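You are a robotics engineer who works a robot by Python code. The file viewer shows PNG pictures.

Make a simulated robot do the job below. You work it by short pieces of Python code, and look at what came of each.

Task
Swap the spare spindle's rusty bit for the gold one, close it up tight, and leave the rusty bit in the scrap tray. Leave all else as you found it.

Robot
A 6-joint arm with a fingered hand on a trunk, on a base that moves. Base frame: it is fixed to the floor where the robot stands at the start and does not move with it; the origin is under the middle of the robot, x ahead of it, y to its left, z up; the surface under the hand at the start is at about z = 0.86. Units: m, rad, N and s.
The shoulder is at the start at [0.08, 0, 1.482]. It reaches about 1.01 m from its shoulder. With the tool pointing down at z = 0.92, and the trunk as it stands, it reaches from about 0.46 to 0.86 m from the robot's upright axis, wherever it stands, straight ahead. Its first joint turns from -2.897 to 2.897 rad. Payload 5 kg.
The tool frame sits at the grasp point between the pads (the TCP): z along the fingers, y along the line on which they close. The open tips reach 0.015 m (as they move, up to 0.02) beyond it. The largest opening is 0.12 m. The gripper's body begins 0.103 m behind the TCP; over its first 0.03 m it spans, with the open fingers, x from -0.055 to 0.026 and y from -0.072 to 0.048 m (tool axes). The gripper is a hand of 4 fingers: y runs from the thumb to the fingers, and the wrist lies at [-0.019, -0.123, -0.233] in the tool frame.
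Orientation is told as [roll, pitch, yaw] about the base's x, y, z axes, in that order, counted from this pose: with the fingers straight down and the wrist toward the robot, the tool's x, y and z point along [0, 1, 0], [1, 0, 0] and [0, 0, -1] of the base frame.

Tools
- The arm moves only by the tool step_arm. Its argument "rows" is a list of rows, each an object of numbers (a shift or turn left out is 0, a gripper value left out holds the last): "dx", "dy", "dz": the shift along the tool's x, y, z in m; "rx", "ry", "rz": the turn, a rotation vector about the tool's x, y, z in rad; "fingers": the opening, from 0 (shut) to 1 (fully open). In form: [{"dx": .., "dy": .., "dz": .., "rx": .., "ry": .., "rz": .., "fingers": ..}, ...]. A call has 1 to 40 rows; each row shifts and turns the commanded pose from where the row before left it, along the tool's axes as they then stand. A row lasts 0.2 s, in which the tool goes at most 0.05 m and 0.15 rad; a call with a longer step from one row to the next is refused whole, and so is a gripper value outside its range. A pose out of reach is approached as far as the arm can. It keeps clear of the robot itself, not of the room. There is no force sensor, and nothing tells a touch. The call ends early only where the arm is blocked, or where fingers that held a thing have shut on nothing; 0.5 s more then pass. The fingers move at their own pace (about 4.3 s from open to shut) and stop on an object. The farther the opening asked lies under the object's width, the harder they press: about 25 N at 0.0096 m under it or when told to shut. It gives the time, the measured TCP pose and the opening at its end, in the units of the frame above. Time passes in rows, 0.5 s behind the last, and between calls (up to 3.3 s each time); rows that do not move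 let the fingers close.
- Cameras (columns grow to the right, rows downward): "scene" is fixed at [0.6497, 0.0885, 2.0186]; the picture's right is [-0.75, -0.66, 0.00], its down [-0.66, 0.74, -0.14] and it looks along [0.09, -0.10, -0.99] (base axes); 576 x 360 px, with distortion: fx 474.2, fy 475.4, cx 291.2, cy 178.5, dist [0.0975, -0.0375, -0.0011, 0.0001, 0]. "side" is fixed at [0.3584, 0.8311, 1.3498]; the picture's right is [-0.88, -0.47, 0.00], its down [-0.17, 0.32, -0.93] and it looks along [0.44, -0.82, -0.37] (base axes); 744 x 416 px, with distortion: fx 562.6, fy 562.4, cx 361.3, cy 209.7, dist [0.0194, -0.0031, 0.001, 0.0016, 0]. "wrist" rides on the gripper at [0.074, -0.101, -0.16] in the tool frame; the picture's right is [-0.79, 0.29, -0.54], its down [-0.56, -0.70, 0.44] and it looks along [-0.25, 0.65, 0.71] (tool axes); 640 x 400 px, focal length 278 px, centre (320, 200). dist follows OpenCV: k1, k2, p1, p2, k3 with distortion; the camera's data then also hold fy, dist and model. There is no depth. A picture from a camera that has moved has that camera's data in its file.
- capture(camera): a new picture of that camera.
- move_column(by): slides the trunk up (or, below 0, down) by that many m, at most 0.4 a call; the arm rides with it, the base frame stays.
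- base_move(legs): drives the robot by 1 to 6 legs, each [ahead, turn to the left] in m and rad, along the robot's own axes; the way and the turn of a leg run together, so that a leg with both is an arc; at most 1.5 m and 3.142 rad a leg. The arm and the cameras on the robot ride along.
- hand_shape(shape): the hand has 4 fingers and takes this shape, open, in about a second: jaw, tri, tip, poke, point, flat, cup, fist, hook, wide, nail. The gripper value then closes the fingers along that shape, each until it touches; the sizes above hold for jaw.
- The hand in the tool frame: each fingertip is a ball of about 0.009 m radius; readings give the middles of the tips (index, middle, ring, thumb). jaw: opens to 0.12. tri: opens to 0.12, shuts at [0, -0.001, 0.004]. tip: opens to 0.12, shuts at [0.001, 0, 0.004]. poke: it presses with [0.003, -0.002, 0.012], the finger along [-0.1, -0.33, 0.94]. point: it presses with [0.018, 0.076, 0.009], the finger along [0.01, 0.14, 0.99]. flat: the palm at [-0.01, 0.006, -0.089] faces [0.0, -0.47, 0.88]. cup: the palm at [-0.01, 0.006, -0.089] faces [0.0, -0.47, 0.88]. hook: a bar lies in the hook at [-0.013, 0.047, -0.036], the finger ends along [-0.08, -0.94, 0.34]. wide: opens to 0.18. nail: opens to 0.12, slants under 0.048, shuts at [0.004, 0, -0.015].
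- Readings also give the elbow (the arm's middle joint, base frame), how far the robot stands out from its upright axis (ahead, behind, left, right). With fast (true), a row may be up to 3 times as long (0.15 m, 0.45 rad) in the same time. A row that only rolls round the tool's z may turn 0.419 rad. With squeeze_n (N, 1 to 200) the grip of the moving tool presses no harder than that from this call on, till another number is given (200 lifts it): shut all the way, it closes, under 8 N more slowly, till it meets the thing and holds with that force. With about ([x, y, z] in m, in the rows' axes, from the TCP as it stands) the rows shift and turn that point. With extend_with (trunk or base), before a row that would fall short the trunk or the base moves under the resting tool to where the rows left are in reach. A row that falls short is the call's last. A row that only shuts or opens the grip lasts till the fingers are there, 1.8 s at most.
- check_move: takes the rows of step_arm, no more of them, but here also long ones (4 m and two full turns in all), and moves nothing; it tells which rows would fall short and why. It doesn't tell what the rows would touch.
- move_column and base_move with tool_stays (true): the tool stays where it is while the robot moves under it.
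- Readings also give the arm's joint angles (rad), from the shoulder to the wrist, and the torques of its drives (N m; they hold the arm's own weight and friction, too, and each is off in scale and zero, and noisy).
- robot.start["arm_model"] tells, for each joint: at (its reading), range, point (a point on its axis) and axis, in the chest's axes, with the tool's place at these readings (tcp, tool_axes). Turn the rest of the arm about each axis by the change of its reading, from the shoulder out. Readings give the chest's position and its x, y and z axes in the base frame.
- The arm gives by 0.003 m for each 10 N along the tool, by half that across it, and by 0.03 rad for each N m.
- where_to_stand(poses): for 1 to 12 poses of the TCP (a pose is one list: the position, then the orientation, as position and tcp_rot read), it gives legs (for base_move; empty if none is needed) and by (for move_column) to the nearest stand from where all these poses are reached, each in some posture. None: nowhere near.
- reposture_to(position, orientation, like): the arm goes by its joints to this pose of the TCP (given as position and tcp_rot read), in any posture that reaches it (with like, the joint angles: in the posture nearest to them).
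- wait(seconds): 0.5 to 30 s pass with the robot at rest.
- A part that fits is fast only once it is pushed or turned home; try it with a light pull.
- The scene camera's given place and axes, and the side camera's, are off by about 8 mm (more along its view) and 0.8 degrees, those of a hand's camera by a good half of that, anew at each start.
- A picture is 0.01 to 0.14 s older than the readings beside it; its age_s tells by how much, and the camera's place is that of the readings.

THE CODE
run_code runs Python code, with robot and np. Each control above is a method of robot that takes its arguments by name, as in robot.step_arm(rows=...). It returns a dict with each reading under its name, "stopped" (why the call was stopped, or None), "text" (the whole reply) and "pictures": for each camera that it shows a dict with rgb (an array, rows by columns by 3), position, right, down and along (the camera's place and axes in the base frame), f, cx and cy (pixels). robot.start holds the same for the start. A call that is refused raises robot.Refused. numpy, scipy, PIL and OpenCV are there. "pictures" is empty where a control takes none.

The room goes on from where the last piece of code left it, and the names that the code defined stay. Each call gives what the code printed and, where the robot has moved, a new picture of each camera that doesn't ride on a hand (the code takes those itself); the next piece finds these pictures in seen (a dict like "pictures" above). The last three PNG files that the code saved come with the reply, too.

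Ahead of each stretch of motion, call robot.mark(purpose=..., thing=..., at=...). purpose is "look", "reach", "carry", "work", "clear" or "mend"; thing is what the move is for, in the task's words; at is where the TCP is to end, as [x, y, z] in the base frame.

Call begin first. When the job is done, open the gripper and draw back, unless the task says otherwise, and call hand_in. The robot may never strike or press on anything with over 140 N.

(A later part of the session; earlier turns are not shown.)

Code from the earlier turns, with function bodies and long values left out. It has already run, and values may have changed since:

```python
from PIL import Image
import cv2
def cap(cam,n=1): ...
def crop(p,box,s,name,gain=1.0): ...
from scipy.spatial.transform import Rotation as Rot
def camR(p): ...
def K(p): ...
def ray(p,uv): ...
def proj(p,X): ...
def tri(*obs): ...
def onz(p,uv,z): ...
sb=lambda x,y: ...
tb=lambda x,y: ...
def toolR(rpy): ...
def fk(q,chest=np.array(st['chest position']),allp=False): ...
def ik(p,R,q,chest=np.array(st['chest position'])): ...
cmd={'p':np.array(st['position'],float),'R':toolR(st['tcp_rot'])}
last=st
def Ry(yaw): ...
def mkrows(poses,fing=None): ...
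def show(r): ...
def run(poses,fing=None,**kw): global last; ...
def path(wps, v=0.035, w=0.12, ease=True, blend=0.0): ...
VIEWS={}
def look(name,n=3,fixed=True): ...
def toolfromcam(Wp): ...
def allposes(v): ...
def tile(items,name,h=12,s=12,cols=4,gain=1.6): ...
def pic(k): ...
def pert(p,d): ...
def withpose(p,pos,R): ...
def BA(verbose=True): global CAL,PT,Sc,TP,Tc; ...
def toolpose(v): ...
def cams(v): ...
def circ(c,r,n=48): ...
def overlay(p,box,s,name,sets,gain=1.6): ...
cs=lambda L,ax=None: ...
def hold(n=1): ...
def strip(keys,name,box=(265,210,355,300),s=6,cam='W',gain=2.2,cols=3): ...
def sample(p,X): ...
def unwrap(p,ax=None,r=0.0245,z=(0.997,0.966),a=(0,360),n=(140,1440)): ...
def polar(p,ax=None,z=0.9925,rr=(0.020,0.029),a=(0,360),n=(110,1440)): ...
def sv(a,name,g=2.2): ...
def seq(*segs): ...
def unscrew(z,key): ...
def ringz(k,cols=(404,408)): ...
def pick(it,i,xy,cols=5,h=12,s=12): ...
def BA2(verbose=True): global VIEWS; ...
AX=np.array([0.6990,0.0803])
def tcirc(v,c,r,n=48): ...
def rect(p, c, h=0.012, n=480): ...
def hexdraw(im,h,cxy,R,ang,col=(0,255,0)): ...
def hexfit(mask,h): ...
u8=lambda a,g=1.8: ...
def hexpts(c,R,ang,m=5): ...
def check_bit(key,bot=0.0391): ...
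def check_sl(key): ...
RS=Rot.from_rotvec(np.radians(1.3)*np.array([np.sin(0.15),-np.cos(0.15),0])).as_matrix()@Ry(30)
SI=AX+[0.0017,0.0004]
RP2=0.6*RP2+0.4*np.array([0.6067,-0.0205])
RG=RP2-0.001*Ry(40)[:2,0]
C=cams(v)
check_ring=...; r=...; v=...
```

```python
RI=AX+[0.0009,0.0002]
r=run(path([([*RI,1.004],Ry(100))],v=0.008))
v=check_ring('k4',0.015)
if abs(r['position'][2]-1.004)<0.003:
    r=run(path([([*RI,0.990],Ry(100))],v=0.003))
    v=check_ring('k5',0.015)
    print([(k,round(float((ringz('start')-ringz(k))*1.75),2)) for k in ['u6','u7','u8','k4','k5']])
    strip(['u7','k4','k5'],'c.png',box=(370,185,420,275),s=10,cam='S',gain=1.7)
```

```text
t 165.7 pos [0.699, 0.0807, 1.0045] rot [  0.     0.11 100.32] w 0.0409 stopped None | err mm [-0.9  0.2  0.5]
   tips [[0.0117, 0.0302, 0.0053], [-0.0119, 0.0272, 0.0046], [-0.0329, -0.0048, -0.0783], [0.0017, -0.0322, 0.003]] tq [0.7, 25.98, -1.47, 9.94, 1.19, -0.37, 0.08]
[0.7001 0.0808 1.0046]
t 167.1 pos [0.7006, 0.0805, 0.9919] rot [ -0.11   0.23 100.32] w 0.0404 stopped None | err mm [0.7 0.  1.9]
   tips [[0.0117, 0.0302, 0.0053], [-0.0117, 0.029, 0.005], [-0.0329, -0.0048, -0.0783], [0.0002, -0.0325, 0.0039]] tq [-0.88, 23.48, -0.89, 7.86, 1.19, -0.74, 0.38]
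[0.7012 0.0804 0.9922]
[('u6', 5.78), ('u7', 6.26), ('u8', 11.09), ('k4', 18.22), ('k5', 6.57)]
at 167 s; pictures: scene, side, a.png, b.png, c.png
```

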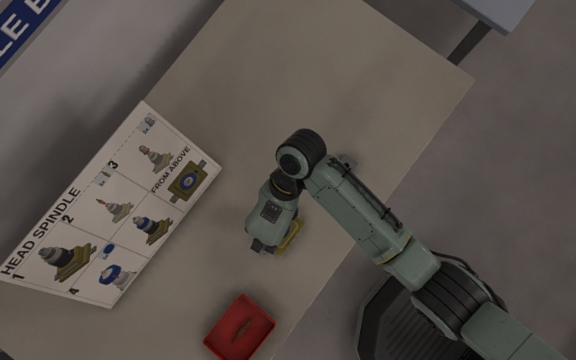

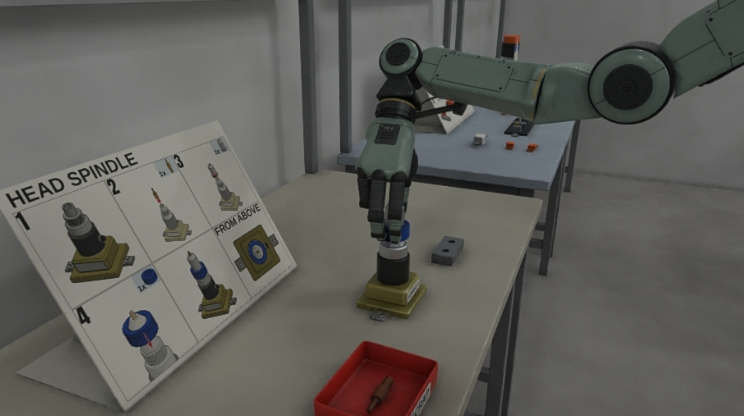

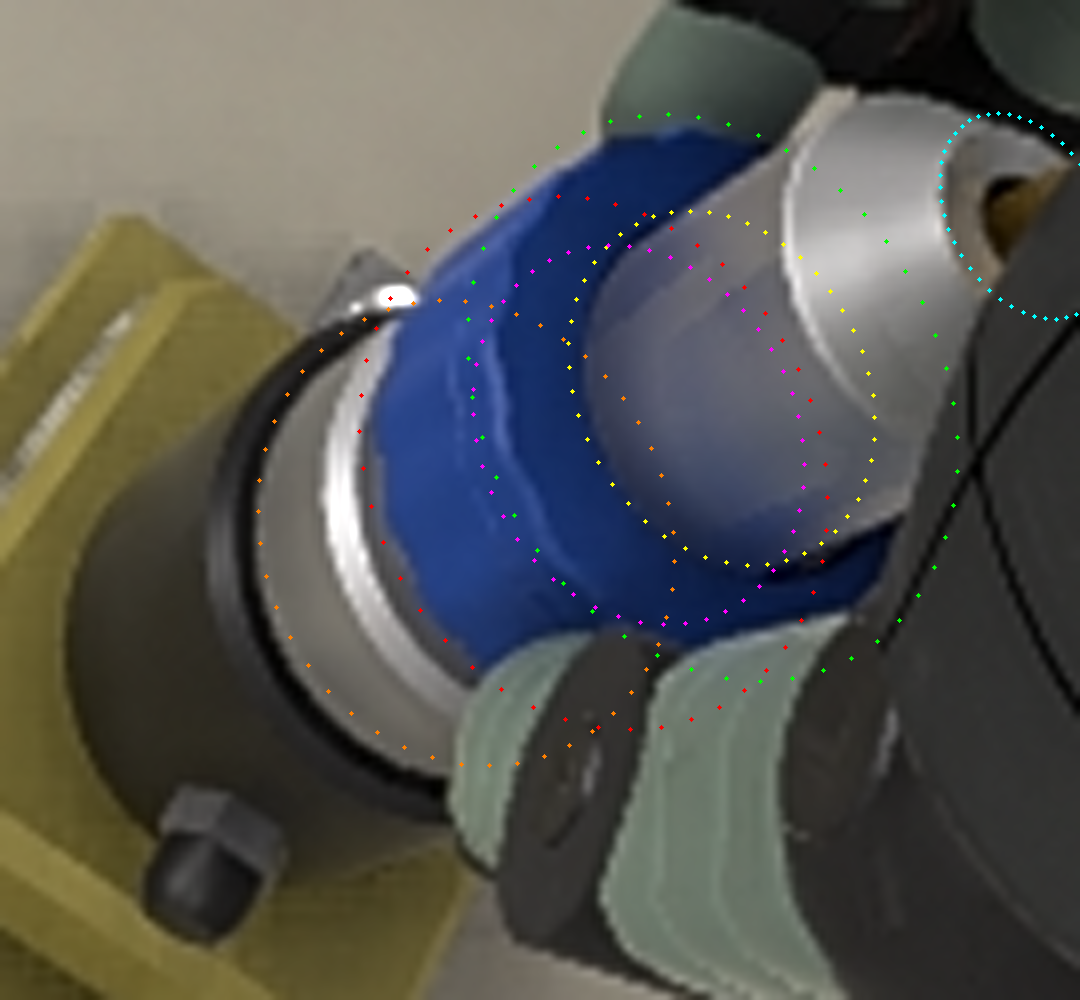

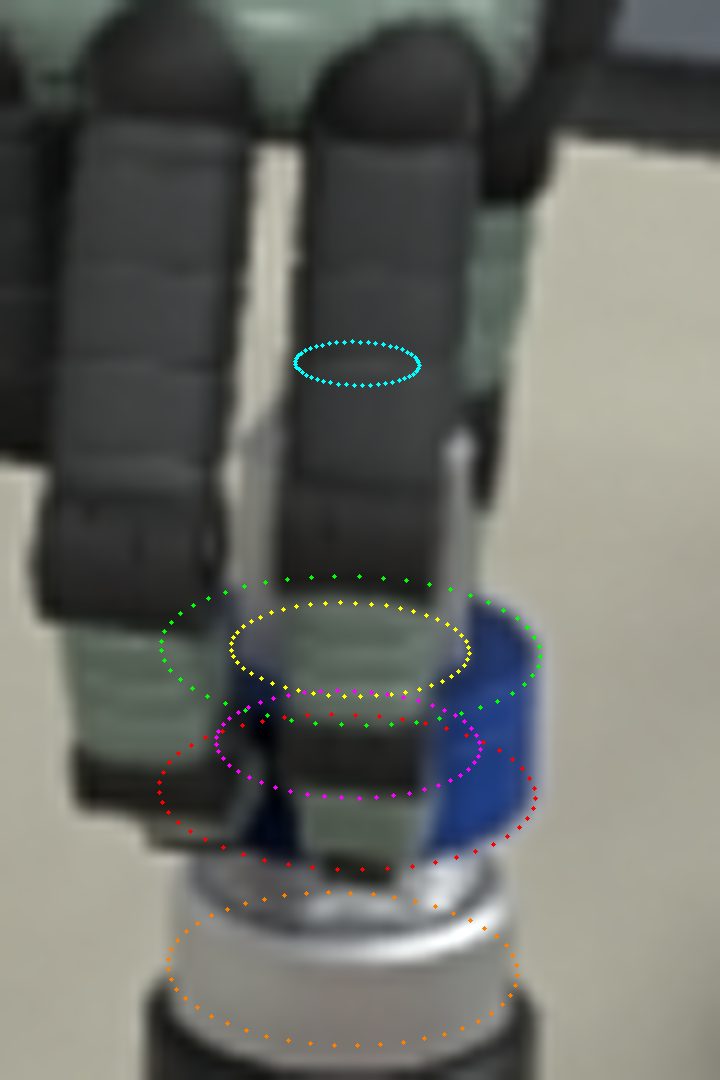

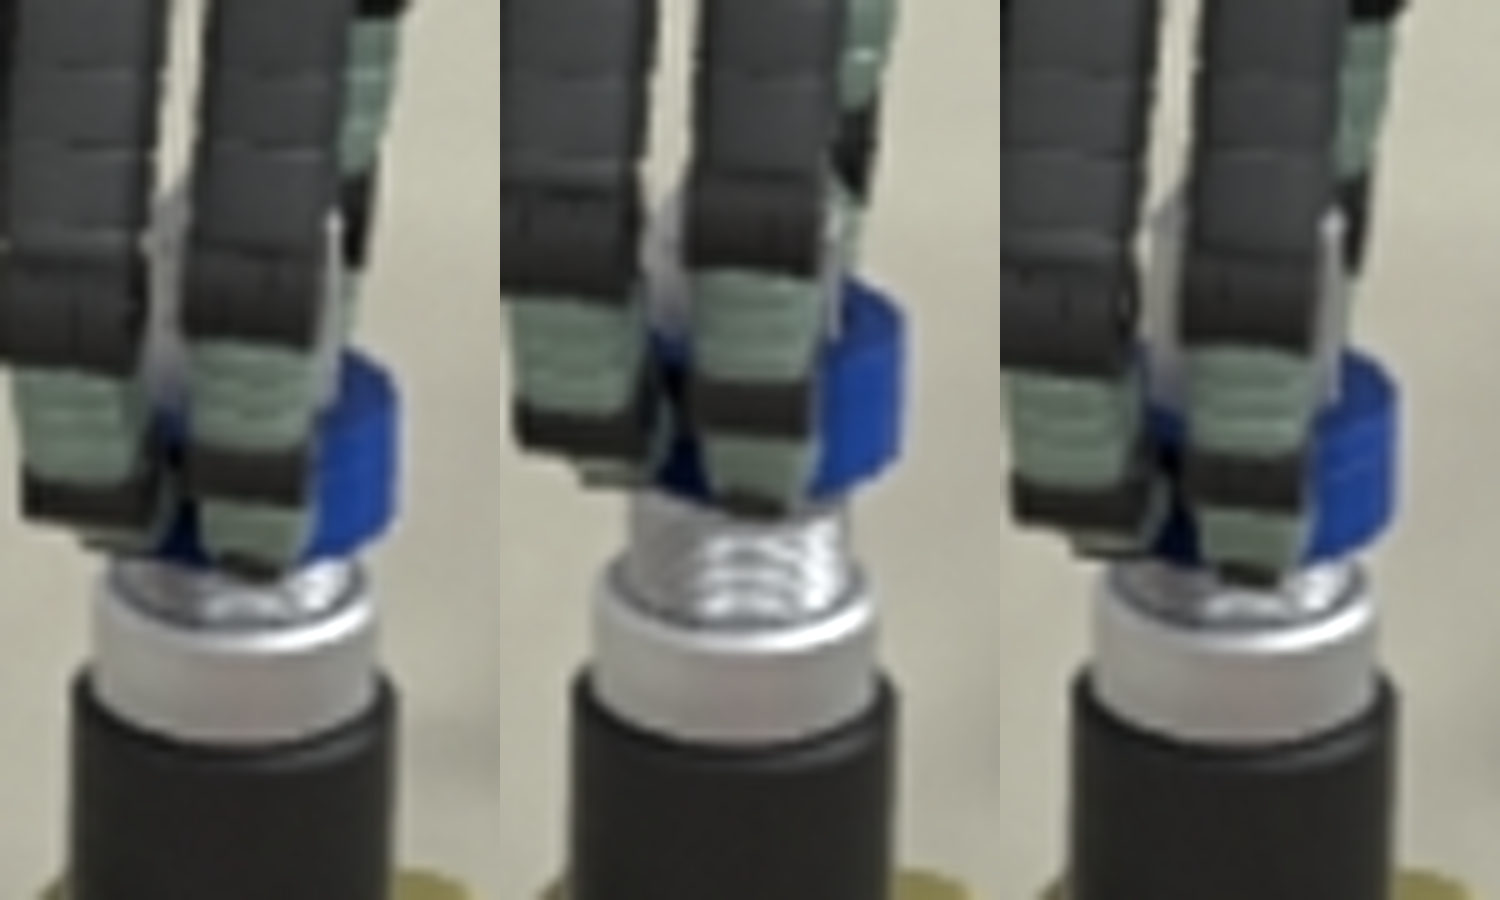

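```python
def at(yaw,z): 
    R=Ry(yaw);return ([*(AX-0.0012*R[:2,0]),z],R)
def arc(y0,y1,z0,z1,w=0.14): return path([at(y0+(y1-y0)*u,z0+(z1-z0)*u) for u in np.linspace(0,1,7)[1:]],w=w)
robot.mark(purpose='work',thing='blue ring: screw on tight',at=[*AX,0.987])
r=run(arc(100,-80,0.9895,0.988),squeeze_n=25)
v=look('c1')
print([(k,round(float((ringz('start')-ringz(k))*1.75),2)) for k in ['g1','u4g','u5g','u6g','u7g','u8g','c1']])
strip(['g1','u8g','c1'],'c.png',box=(370,185,420,275),s=10,cam='S',gain=1.7);strip(['k5','c1'],'b.png',box=(250,210,350,320),s=7)
```

```text
t 172.2 pos [0.6983, 0.0807, 0.9917] rot [  0.46  -0.23 -79.41] w 0.0399 stopped None | err mm [0.5 0.6 3.7]
   tips [[0.0115, 0.03, 0.0049], [-0.0122, 0.028, 0.0041], [-0.0329, -0.0048, -0.0783], [0.0006, -0.0301, 0.0029]] tq [1.79, 19.14, -1.21, 7.67, -0.82, -0.58, 0.15]
[('g1', 3.18), ('u4g', 5.22), ('u5g', 6.1), ('u6g', 7.05), ('u7g', 8.7), ('u8g', 10.05), ('c1', 9.2)]
at 172 s; pictures: scene, side, c.png, b.png
```

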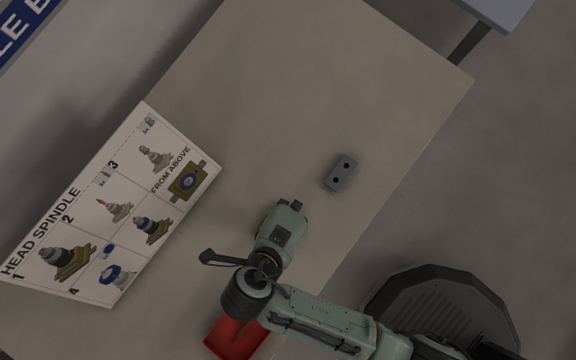

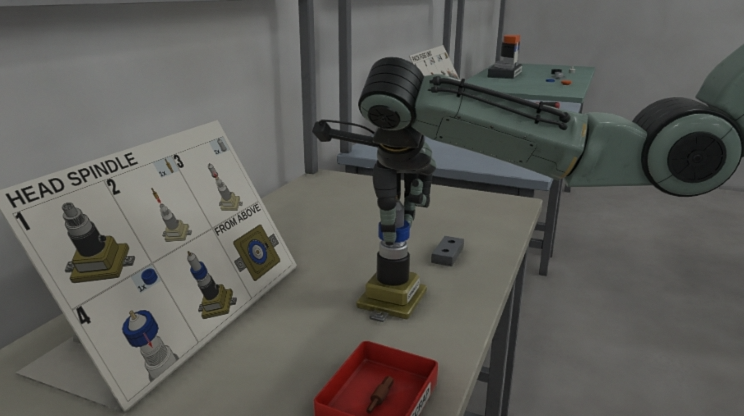

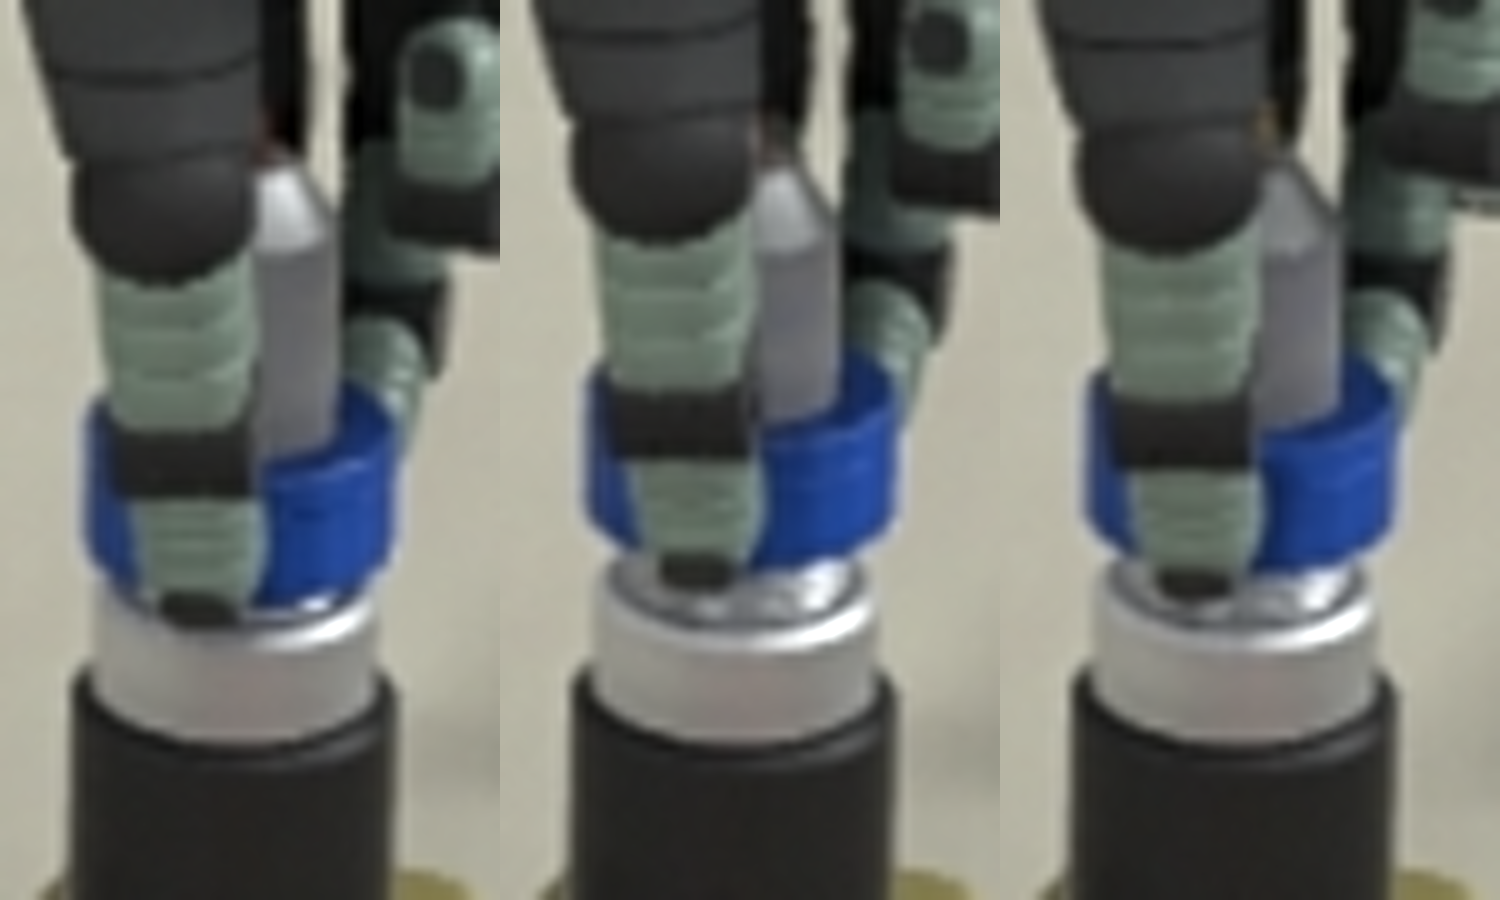

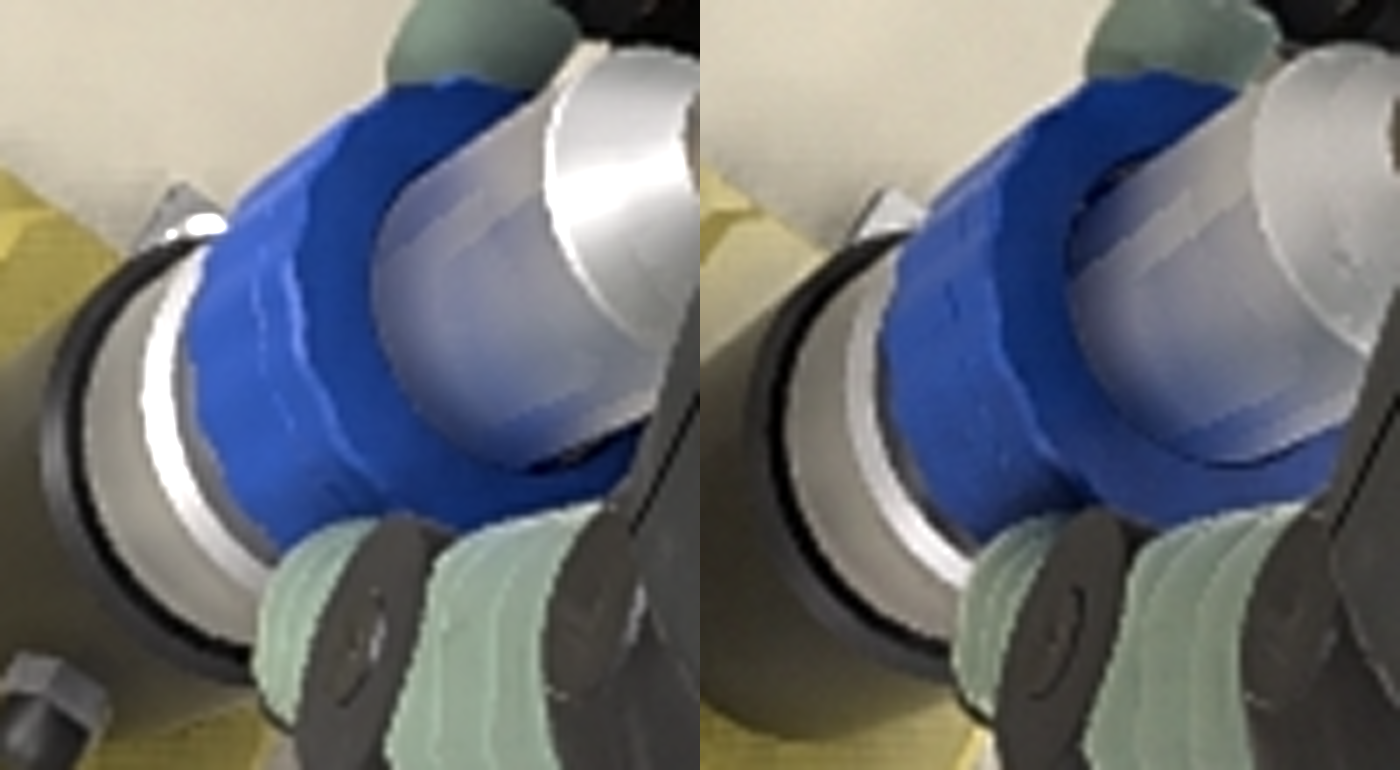

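```python
def edge(k):
    a=VIEWS[k]['S']['fl'][222:252,397:402].mean(1);b=a[:,2]-a[:,0]
    i=int(np.argmax(b));h=0.5*np.median(b[b>0.6*b.max()]);j=i
    while b[j]>h: j+=1
    lo=j-1+(b[j-1]-h)/(b[j-1]-b[j]);return 222+lo
def hz(ks): print([(k,round(float((edge('start')-edge(k))*1.72),2)) for k in ks])
def regrip(z,key,y0=-80):
    r=run(*seq((lambda:path([at(y0,z)]),0.55),(lambda:hold(1),0.56),(lambda:path([([*AX,z],Ry(y0+8))],w=0.145),None),(lambda:path([([*AX,z],Ry(100))],w=0.3),None),(lambda:hold(1),0.0)))
    look(key+'g');return (not r['stopped']) and 0.033<r['width']<0.046
def screw(z,key):
    if not regrip(z,key): return False
    z0=last['position'][2]
    r=run(arc(100,-80,z0-0.001,z0-0.0025));look(key);return True
screw(0.9915,'c2')
hz(['g1','b1','u4g','u5g','u6g','u7g','u8g','c1','c2'])
strip(['g1','c1','c2'],'c.png',box=(370,185,420,275),s=10,cam='S',gain=1.7);strip(['c2g','c2'],'b.png',box=(250,210,350,320),s=7)
```

```text
t 178.5 pos [0.6979, 0.0804, 0.9921] rot [ -0.06  -0.06 100.38] w 0.0404 stopped None | err mm [-1.1  0.1  0.6]
   tips [[0.0108, 0.0278, 0.0037], [-0.0125, 0.0288, 0.0046], [-0.0329, -0.0079, -0.072], [0.0002, -0.0322, 0.0033]] tq [0.49, 26.26, -1.14, 9.57, 1.35, -0.29, 0.19]
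t 183.8 pos [0.7011, 0.079, 0.9908] rot [  0.52  -0.17 -79.41] w 0.0385 stopped None | err mm [ 3.3 -1.1  1.2]
   tips [[0.0119, 0.0272, 0.0047], [-0.0125, 0.0288, 0.0046], [-0.0333, -0.0051, -0.0779], [0.0002, -0.0322, 0.0033]] tq [1.41, 18.34, -0.27, 8.06, -1.26, -2.35, -0.16]
[('g1', -0.12), ('b1', 1.23), ('u4g', 1.93), ('u5g', 2.86), ('u6g', 3.99), ('u7g', 4.78), ('u8g', 5.84), ('c1', 4.93), ('c2', 3.66)]
at 184 s; pictures: scene, side, c.png, b.png
```

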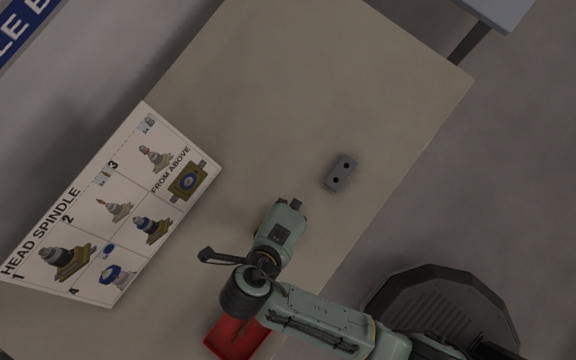

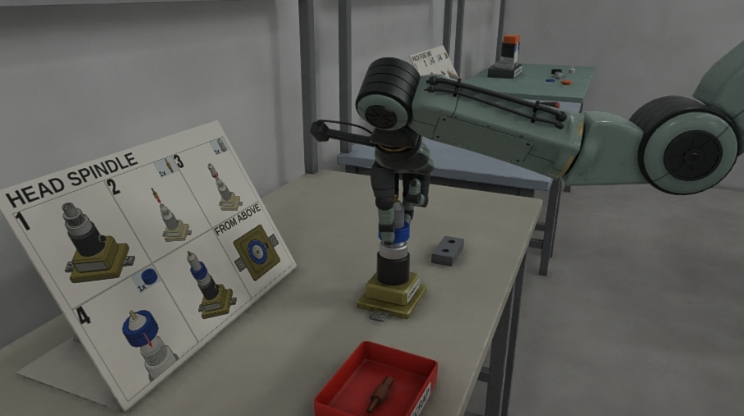

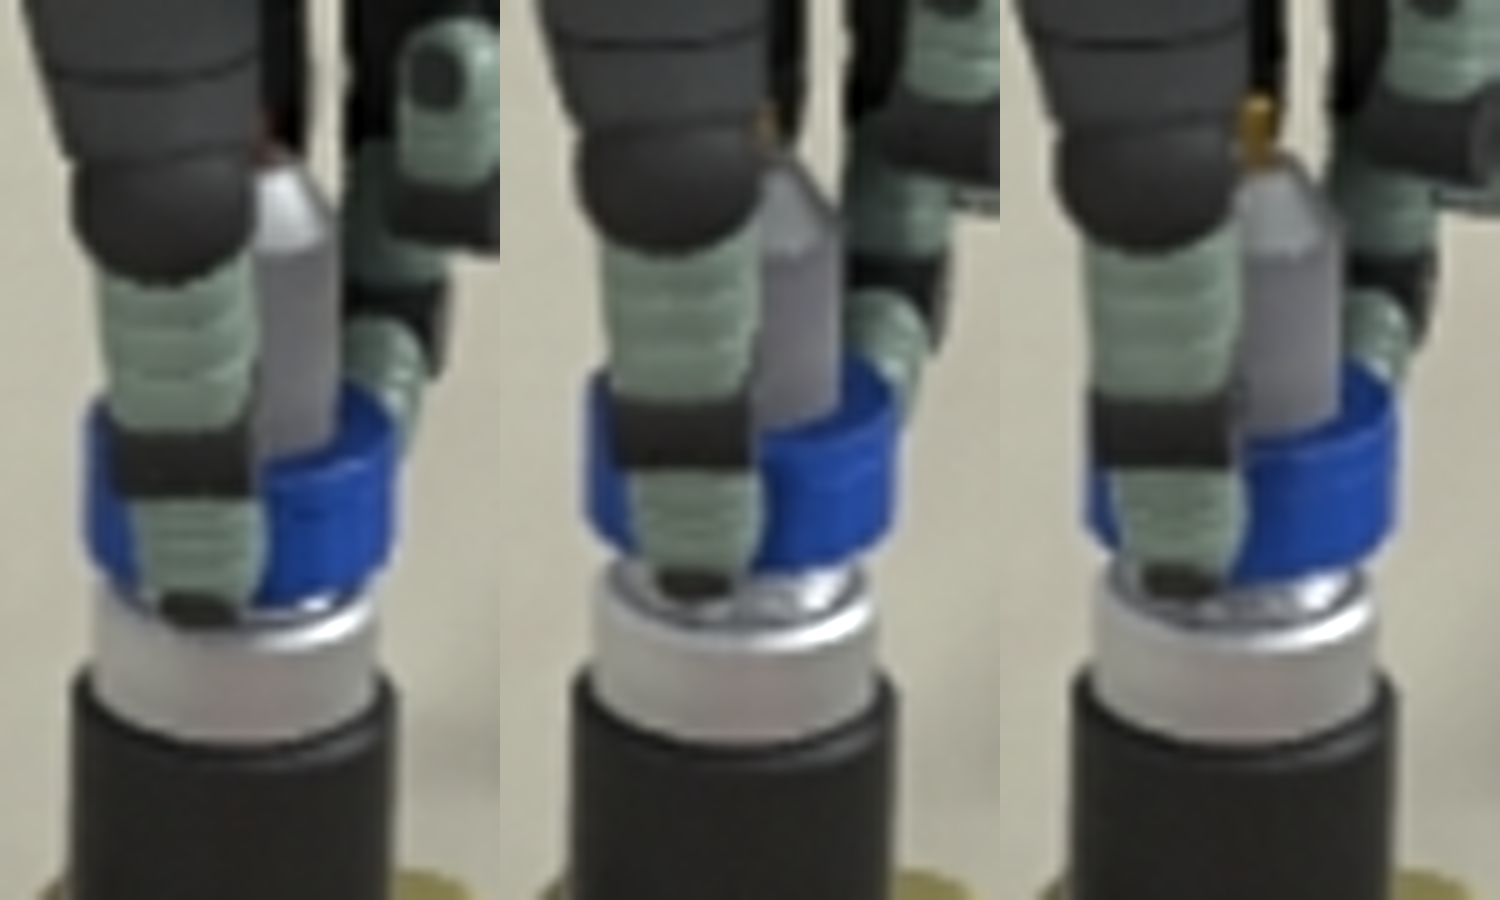

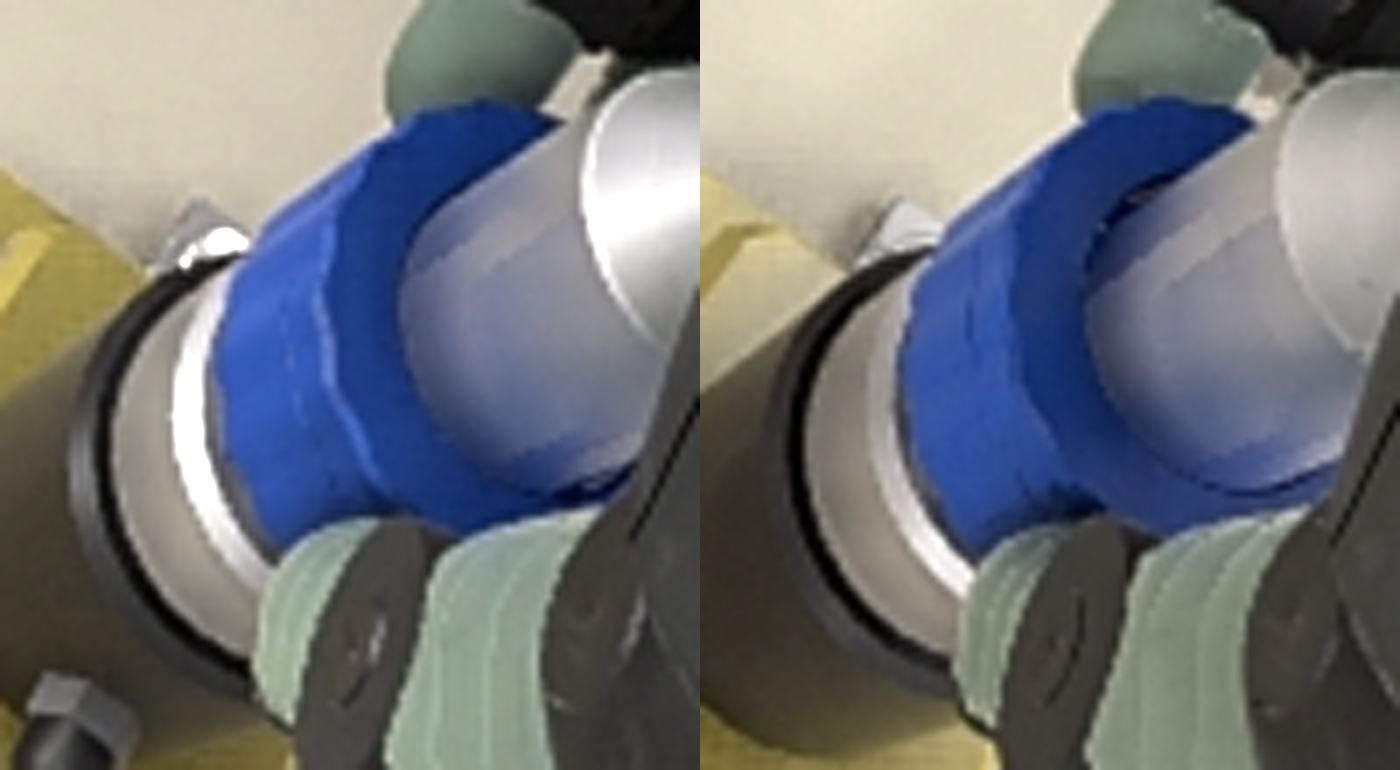

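```python
OFF=np.zeros(3)
def at(yaw,z):
    R=Ry(yaw);return ([*(AX-(R@OFF)[:2]),z],R)
def regrip(z,key,y0=-80,y1=100):
    c=AX+[0.0008,0]
    r=run(*seq((lambda:path([([*c,z],Ry(y0))]),0.55),(lambda:hold(1),0.56),(lambda:path([([*c,z],Ry(y1))],w=0.3),None),(lambda:hold(1),0.0)))
    look(key+'g');return (not r['stopped']) and 0.033<r['width']<0.046
def screw(z,key):
    global OFF
    if not regrip(z,key): return False
    p,R=toolpose(VIEWS[key+'g']);OFF=0.6*Ry(100).T@np.r_[AX-p[:2],0];z0=p[2]
    r=run(arc(100,-80,z0-0.001,z0-0.002));look(key);hz([key]);return not r['stopped'] and abs(np.degrees(r['tcp_rot'][2])+80)<1.2
for z,k in [(0.990,'c3'),(0.989,'c4'),(0.988,'c5')]:
    if not screw(z,k): break
strip(['g1','c3',k],'c.png',box=(370,185,420,275),s=10,cam='S',gain=1.7);strip([k+'g',k],'b.png',box=(250,210,350,320),s=7)
```

```text
t 189.9 pos [0.6985, 0.0809, 0.988] rot [ -0.17  -0.06 100.5 ] w 0.0393 stopped None | err mm [-1.3  0.6 -2. ]
   tips [[0.011, 0.0276, 0.0049], [-0.0109, 0.0286, 0.0047], [-0.0324, -0.0083, -0.0715], [0.0002, -0.0322, 0.0033]] tq [0.32, 25.32, -0.73, 9.87, 1.44, -0.71, 0.31]
t 195.0 pos [0.6987, 0.0802, 0.9891] rot [  0.46  -0.11 -79.3 ] w 0.038 stopped None | err mm [-0.   0.6  2.4]
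   tips [[0.012, 0.0283, 0.0048], [-0.0111, 0.0288, 0.0048], [-0.0329, -0.005, -0.0785], [0.002, -0.031, 0.0032]] tq [1.44, 18.88, -1.04, 8.41, -1.07, -1.46, -0.08]
[('c3', 3.1)]
t 201.2 pos [0.6974, 0.0804, 0.9891] rot [  0.    -0.06 100.61] w 0.0412 stopped None | err mm [-2.4  0.1  0.1]
   tips [[0.0111, 0.0281, 0.0034], [-0.0116, 0.0303, 0.0037], [-0.0335, -0.0077, -0.0709], [-0.0004, -0.0306, 0.0027]] tq [0.06, 25.37, -0.7, 9.82, 1.42, -0.55, 0.27]
t 206.4 pos [0.7004, 0.0811, 0.9883] rot [  0.34  -0.23 -78.95] w 0.0391 stopped None | err mm [0.7 0.7 0.8]
   tips [[0.0114, 0.0281, 0.0045], [-0.0116, 0.0294, 0.0046], [-0.0331, -0.0065, -0.0784], [0.0015, -0.031, 0.0033]] tq [3.05, 21.56, -1.18, 8.97, -2.26, -1.33, 0.11]
[('c4', 1.9)]
t 212.6 pos [0.6967, 0.0799, 0.9884] rot [ -0.06  -0.11 100.61] w 0.0409 stopped None | err mm [-3.1 -0.4  0.4]
   tips [[0.0111, 0.0285, 0.0041], [-0.0116, 0.0294, 0.0046], [-0.0335, -0.0082, -0.0718], [-0.0005, -0.0304, 0.0025]] tq [0.7, 25.62, -0.61, 10.2, 1.17, -0.38, 0.16]
t 217.8 pos [0.6999, 0.081, 0.989] rot [  0.46   0.06 -79.18] w 0.0389 stopped None | err mm [-0.   0.1  2.4]
   tips [[0.0123, 0.0282, 0.0052], [-0.011, 0.0287, 0.0041], [-0.0334, -0.0048, -0.0782], [0.001, -0.0307, 0.0027]] tq [0.31, 20.57, -1.0, 9.01, -1.13, -1.36, -0.04]
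[('c5', 0.99)]
at 218 s; pictures: scene, side, c.png, b.png
```

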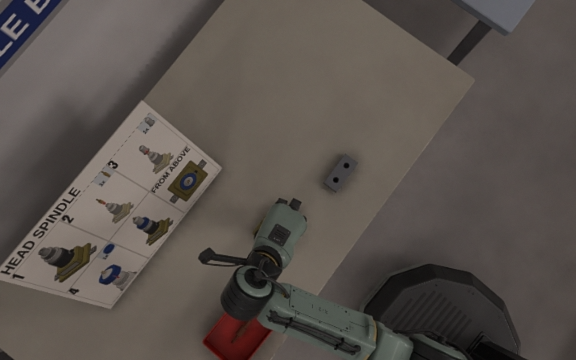

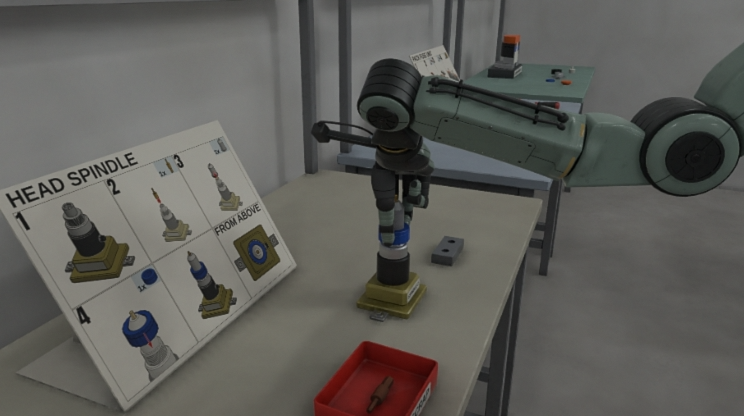

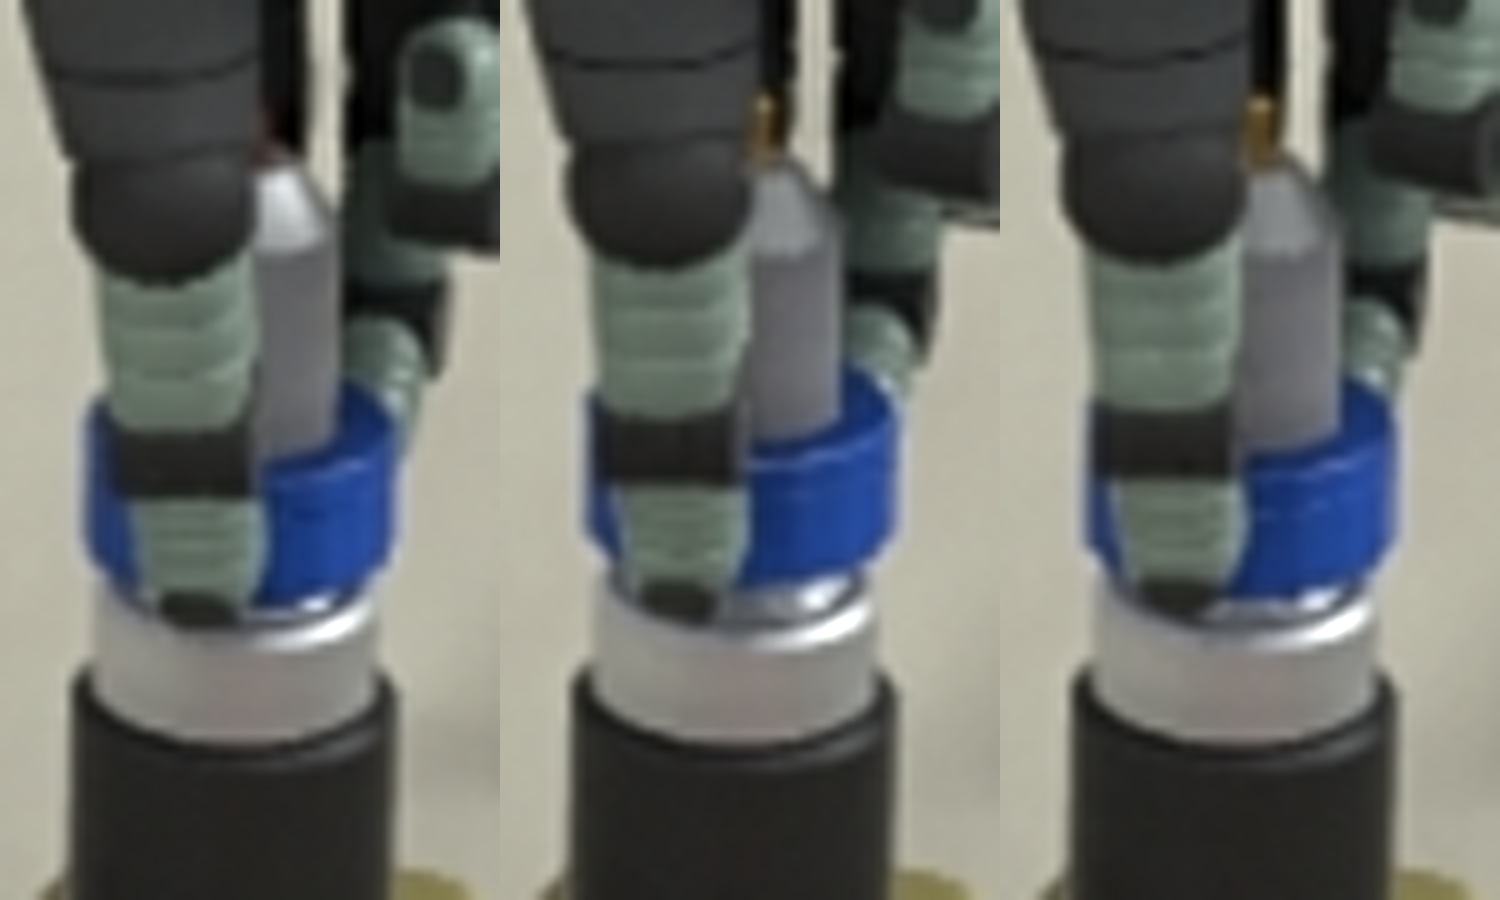

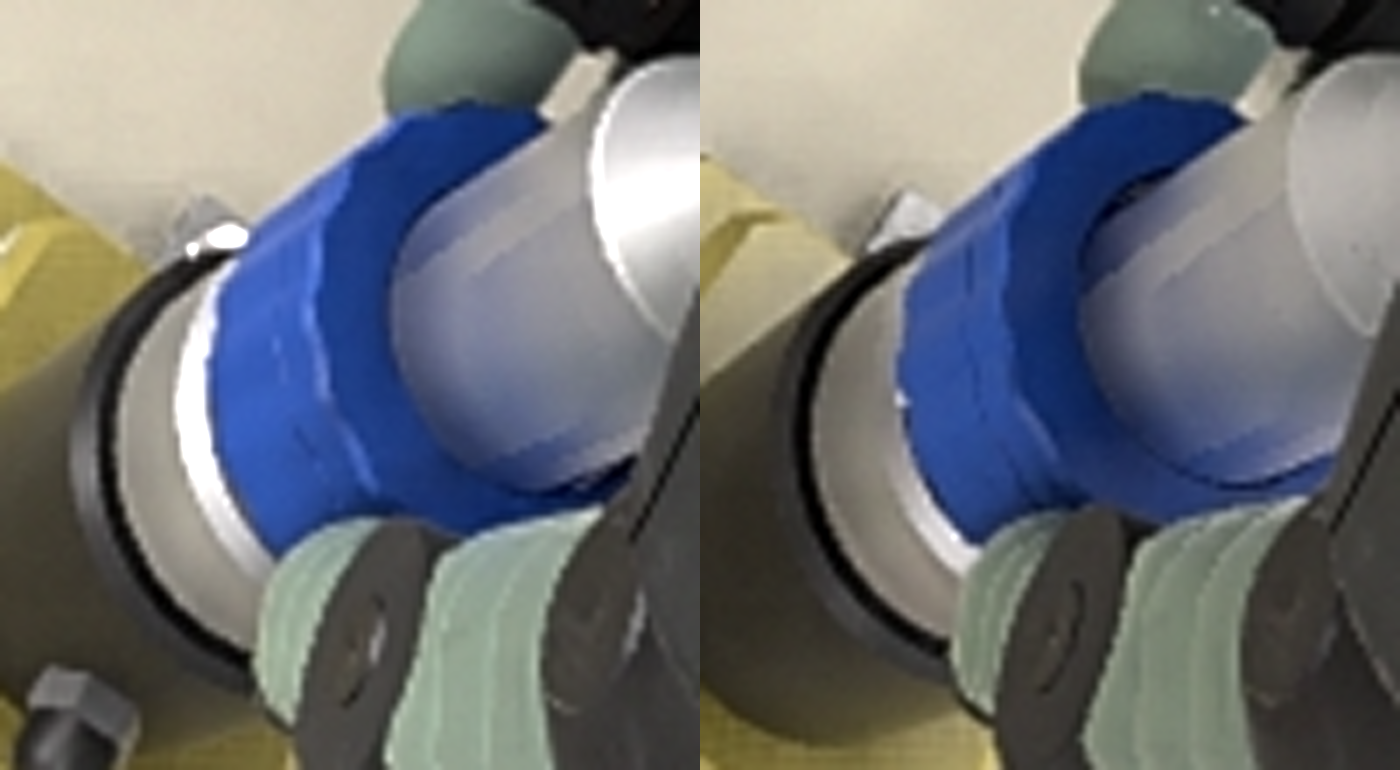

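```python
ok=regrip(0.987,'c6')
p,R=toolpose(VIEWS['c6g']);OFF=0.6*Ry(100).T@np.r_[AX-p[:2],0];z0=p[2]
r=run(arc(100,-50,z0-0.001,z0-0.0015));look('c6a');hz(['c6a'])
k='c6a'
if abs(np.degrees(r['tcp_rot'][2])+50)<1.2:
    r=run(arc(-50,-80,z0-0.0015,z0-0.0015,w=0.1));look('c6');hz(['c6']);k='c6'
strip(['g1','c6a',k],'c.png',box=(370,185,420,275),s=10,cam='S',gain=1.7);strip(['c6g','c6a',k],'b.png',box=(265,210,350,310),s=6)
```

```text
t 224.0 pos [0.6963, 0.0811, 0.989] rot [  0.17   0.17 100.96] w 0.0403 stopped None | err mm [-3.5  0.8  2. ]
   tips [[0.0105, 0.0277, 0.0053], [-0.0118, 0.0293, 0.0048], [-0.0337, -0.009, -0.0725], [-0.0004, -0.0319, 0.0031]] tq [0.54, 25.51, -0.02, 9.14, 0.9, -0.45, 0.26]
t 228.4 pos [0.6992, 0.0815, 0.9884] rot [  0.06   0.06 -48.99] w 0.0383 stopped None | err mm [-0.9  0.3  0.8]
   tips [[0.0117, 0.0277, 0.005], [-0.0112, 0.0297, 0.0053], [-0.0331, -0.0056, -0.0774], [0.0022, -0.0315, 0.0026]] tq [1.11, 19.39, -0.94, 10.54, -1.67, -0.76, -0.02]
[('c6a', -6.72)]
t 230.1 pos [0.7008, 0.0822, 0.9886] rot [  0.23   0.11 -78.61] w 0.0377 stopped None | err mm [0.4 1.7 1. ]
   tips [[0.0119, 0.0266, 0.0056], [-0.0112, 0.0297, 0.0053], [-0.0331, -0.0056, -0.0774], [-0.0006, -0.0308, 0.0033]] tq [-0.95, 21.79, -0.76, 9.5, -1.38, -1.74, 0.15]
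[('c6', 0.18)]
at 230 s; pictures: scene, side, c.png, b.png
```

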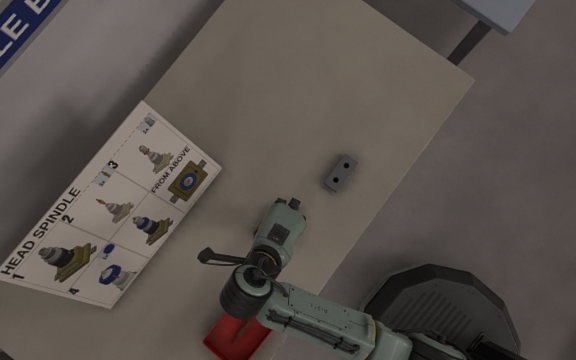

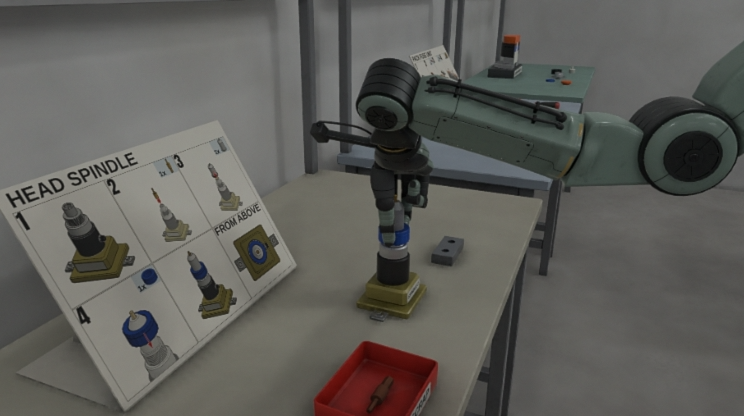

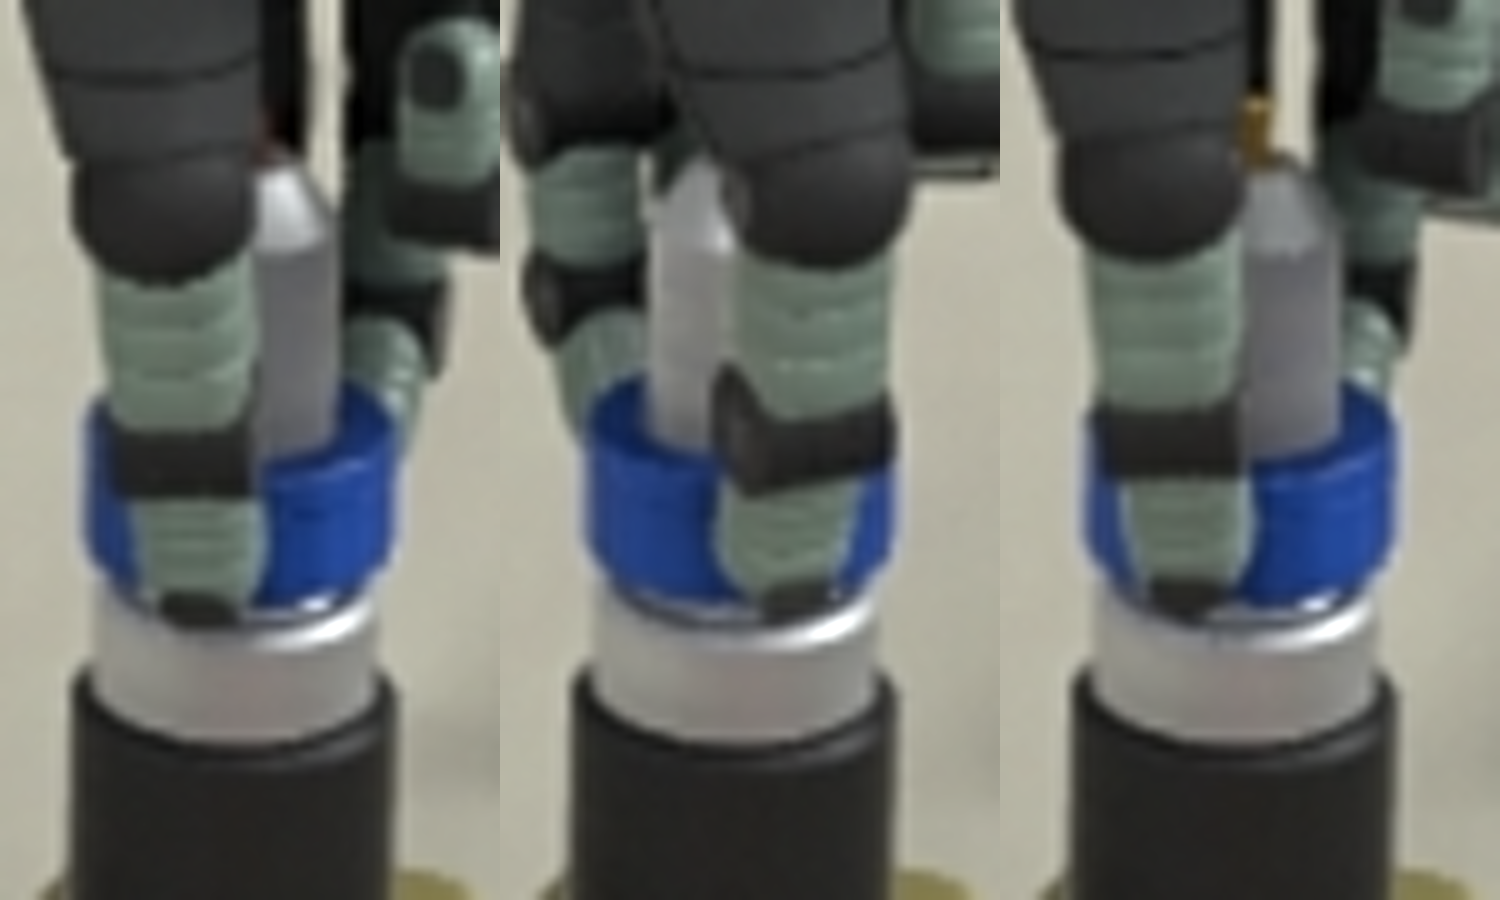

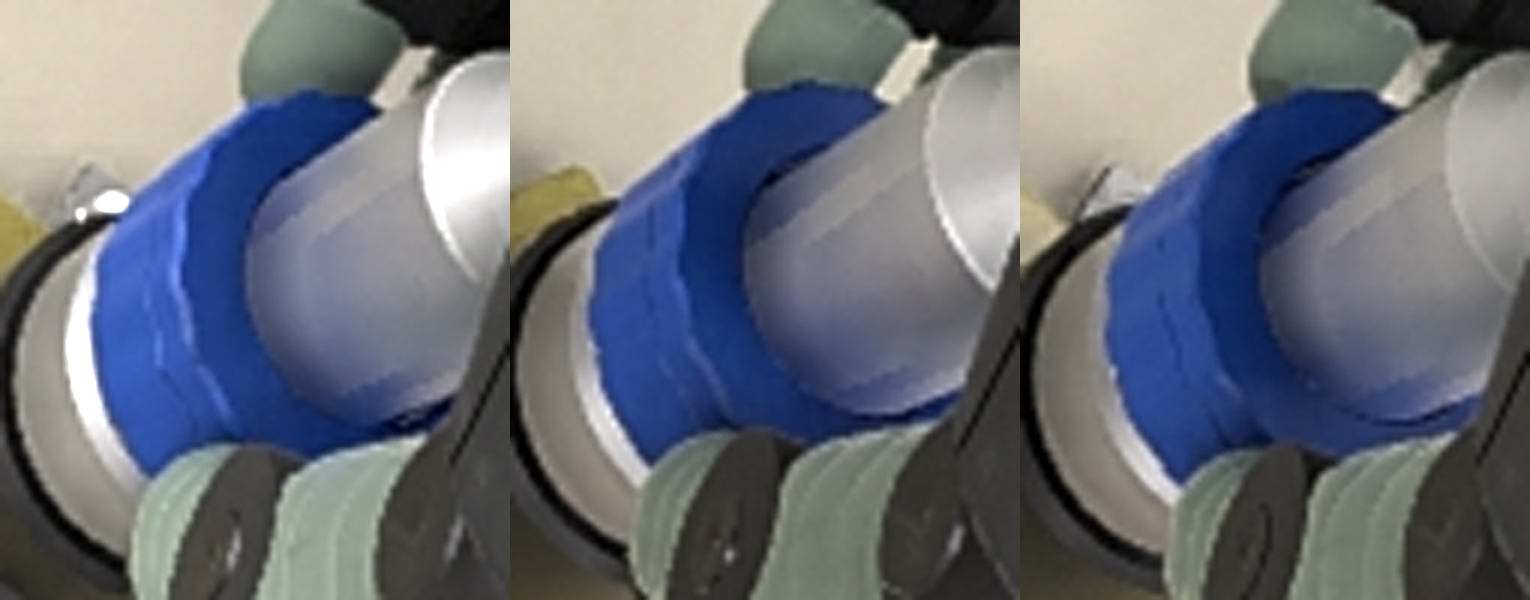

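```python
r=run(arc(-80,-96,z0-0.0015,z0-0.0015,w=0.07));look('c7',n=6);hz(['c6','c7'])
def tophase(ks,name):
    ims=[]
    for k in ks:
        Wc=cams(VIEWS[k])['W'];im=u8(unwrap(Wc,a=(0,130),n=(190,1300),z=(0.997,0.967)),2.8)
        cv2.putText(im,k,(5,20),0,0.7,(255,0,0),2)
        for x in range(0,1300,225): cv2.line(im,(x,70),(x,110),(255,255,0),1)
        ims.append(im)
    Image.fromarray(np.vstack(ims)).save(name)
tophase(['g1','c4','c5','c6a','c6','c7'],'a.png')
strip(['c6a','c6','c7'],'b.png',box=(265,210,350,310),s=6)
```

```text
t 231.7 pos [0.6995, 0.0803, 0.9897] rot [  0.17  -0.11 -94.54] w 0.0373 stopped None | err mm [-0.9  0.2  2.1]
   tips [[0.0121, 0.0283, 0.005], [-0.0112, 0.0288, 0.0045], [-0.0331, -0.0056, -0.0774], [-0.0015, -0.0324, 0.0034]] tq [0.57, 23.35, -1.6, 8.76, -1.09, -1.95, 0.3]
[('c6', 0.18), ('c7', -0.04)]
at 232 s; pictures: scene, side, a.png, b.png
```

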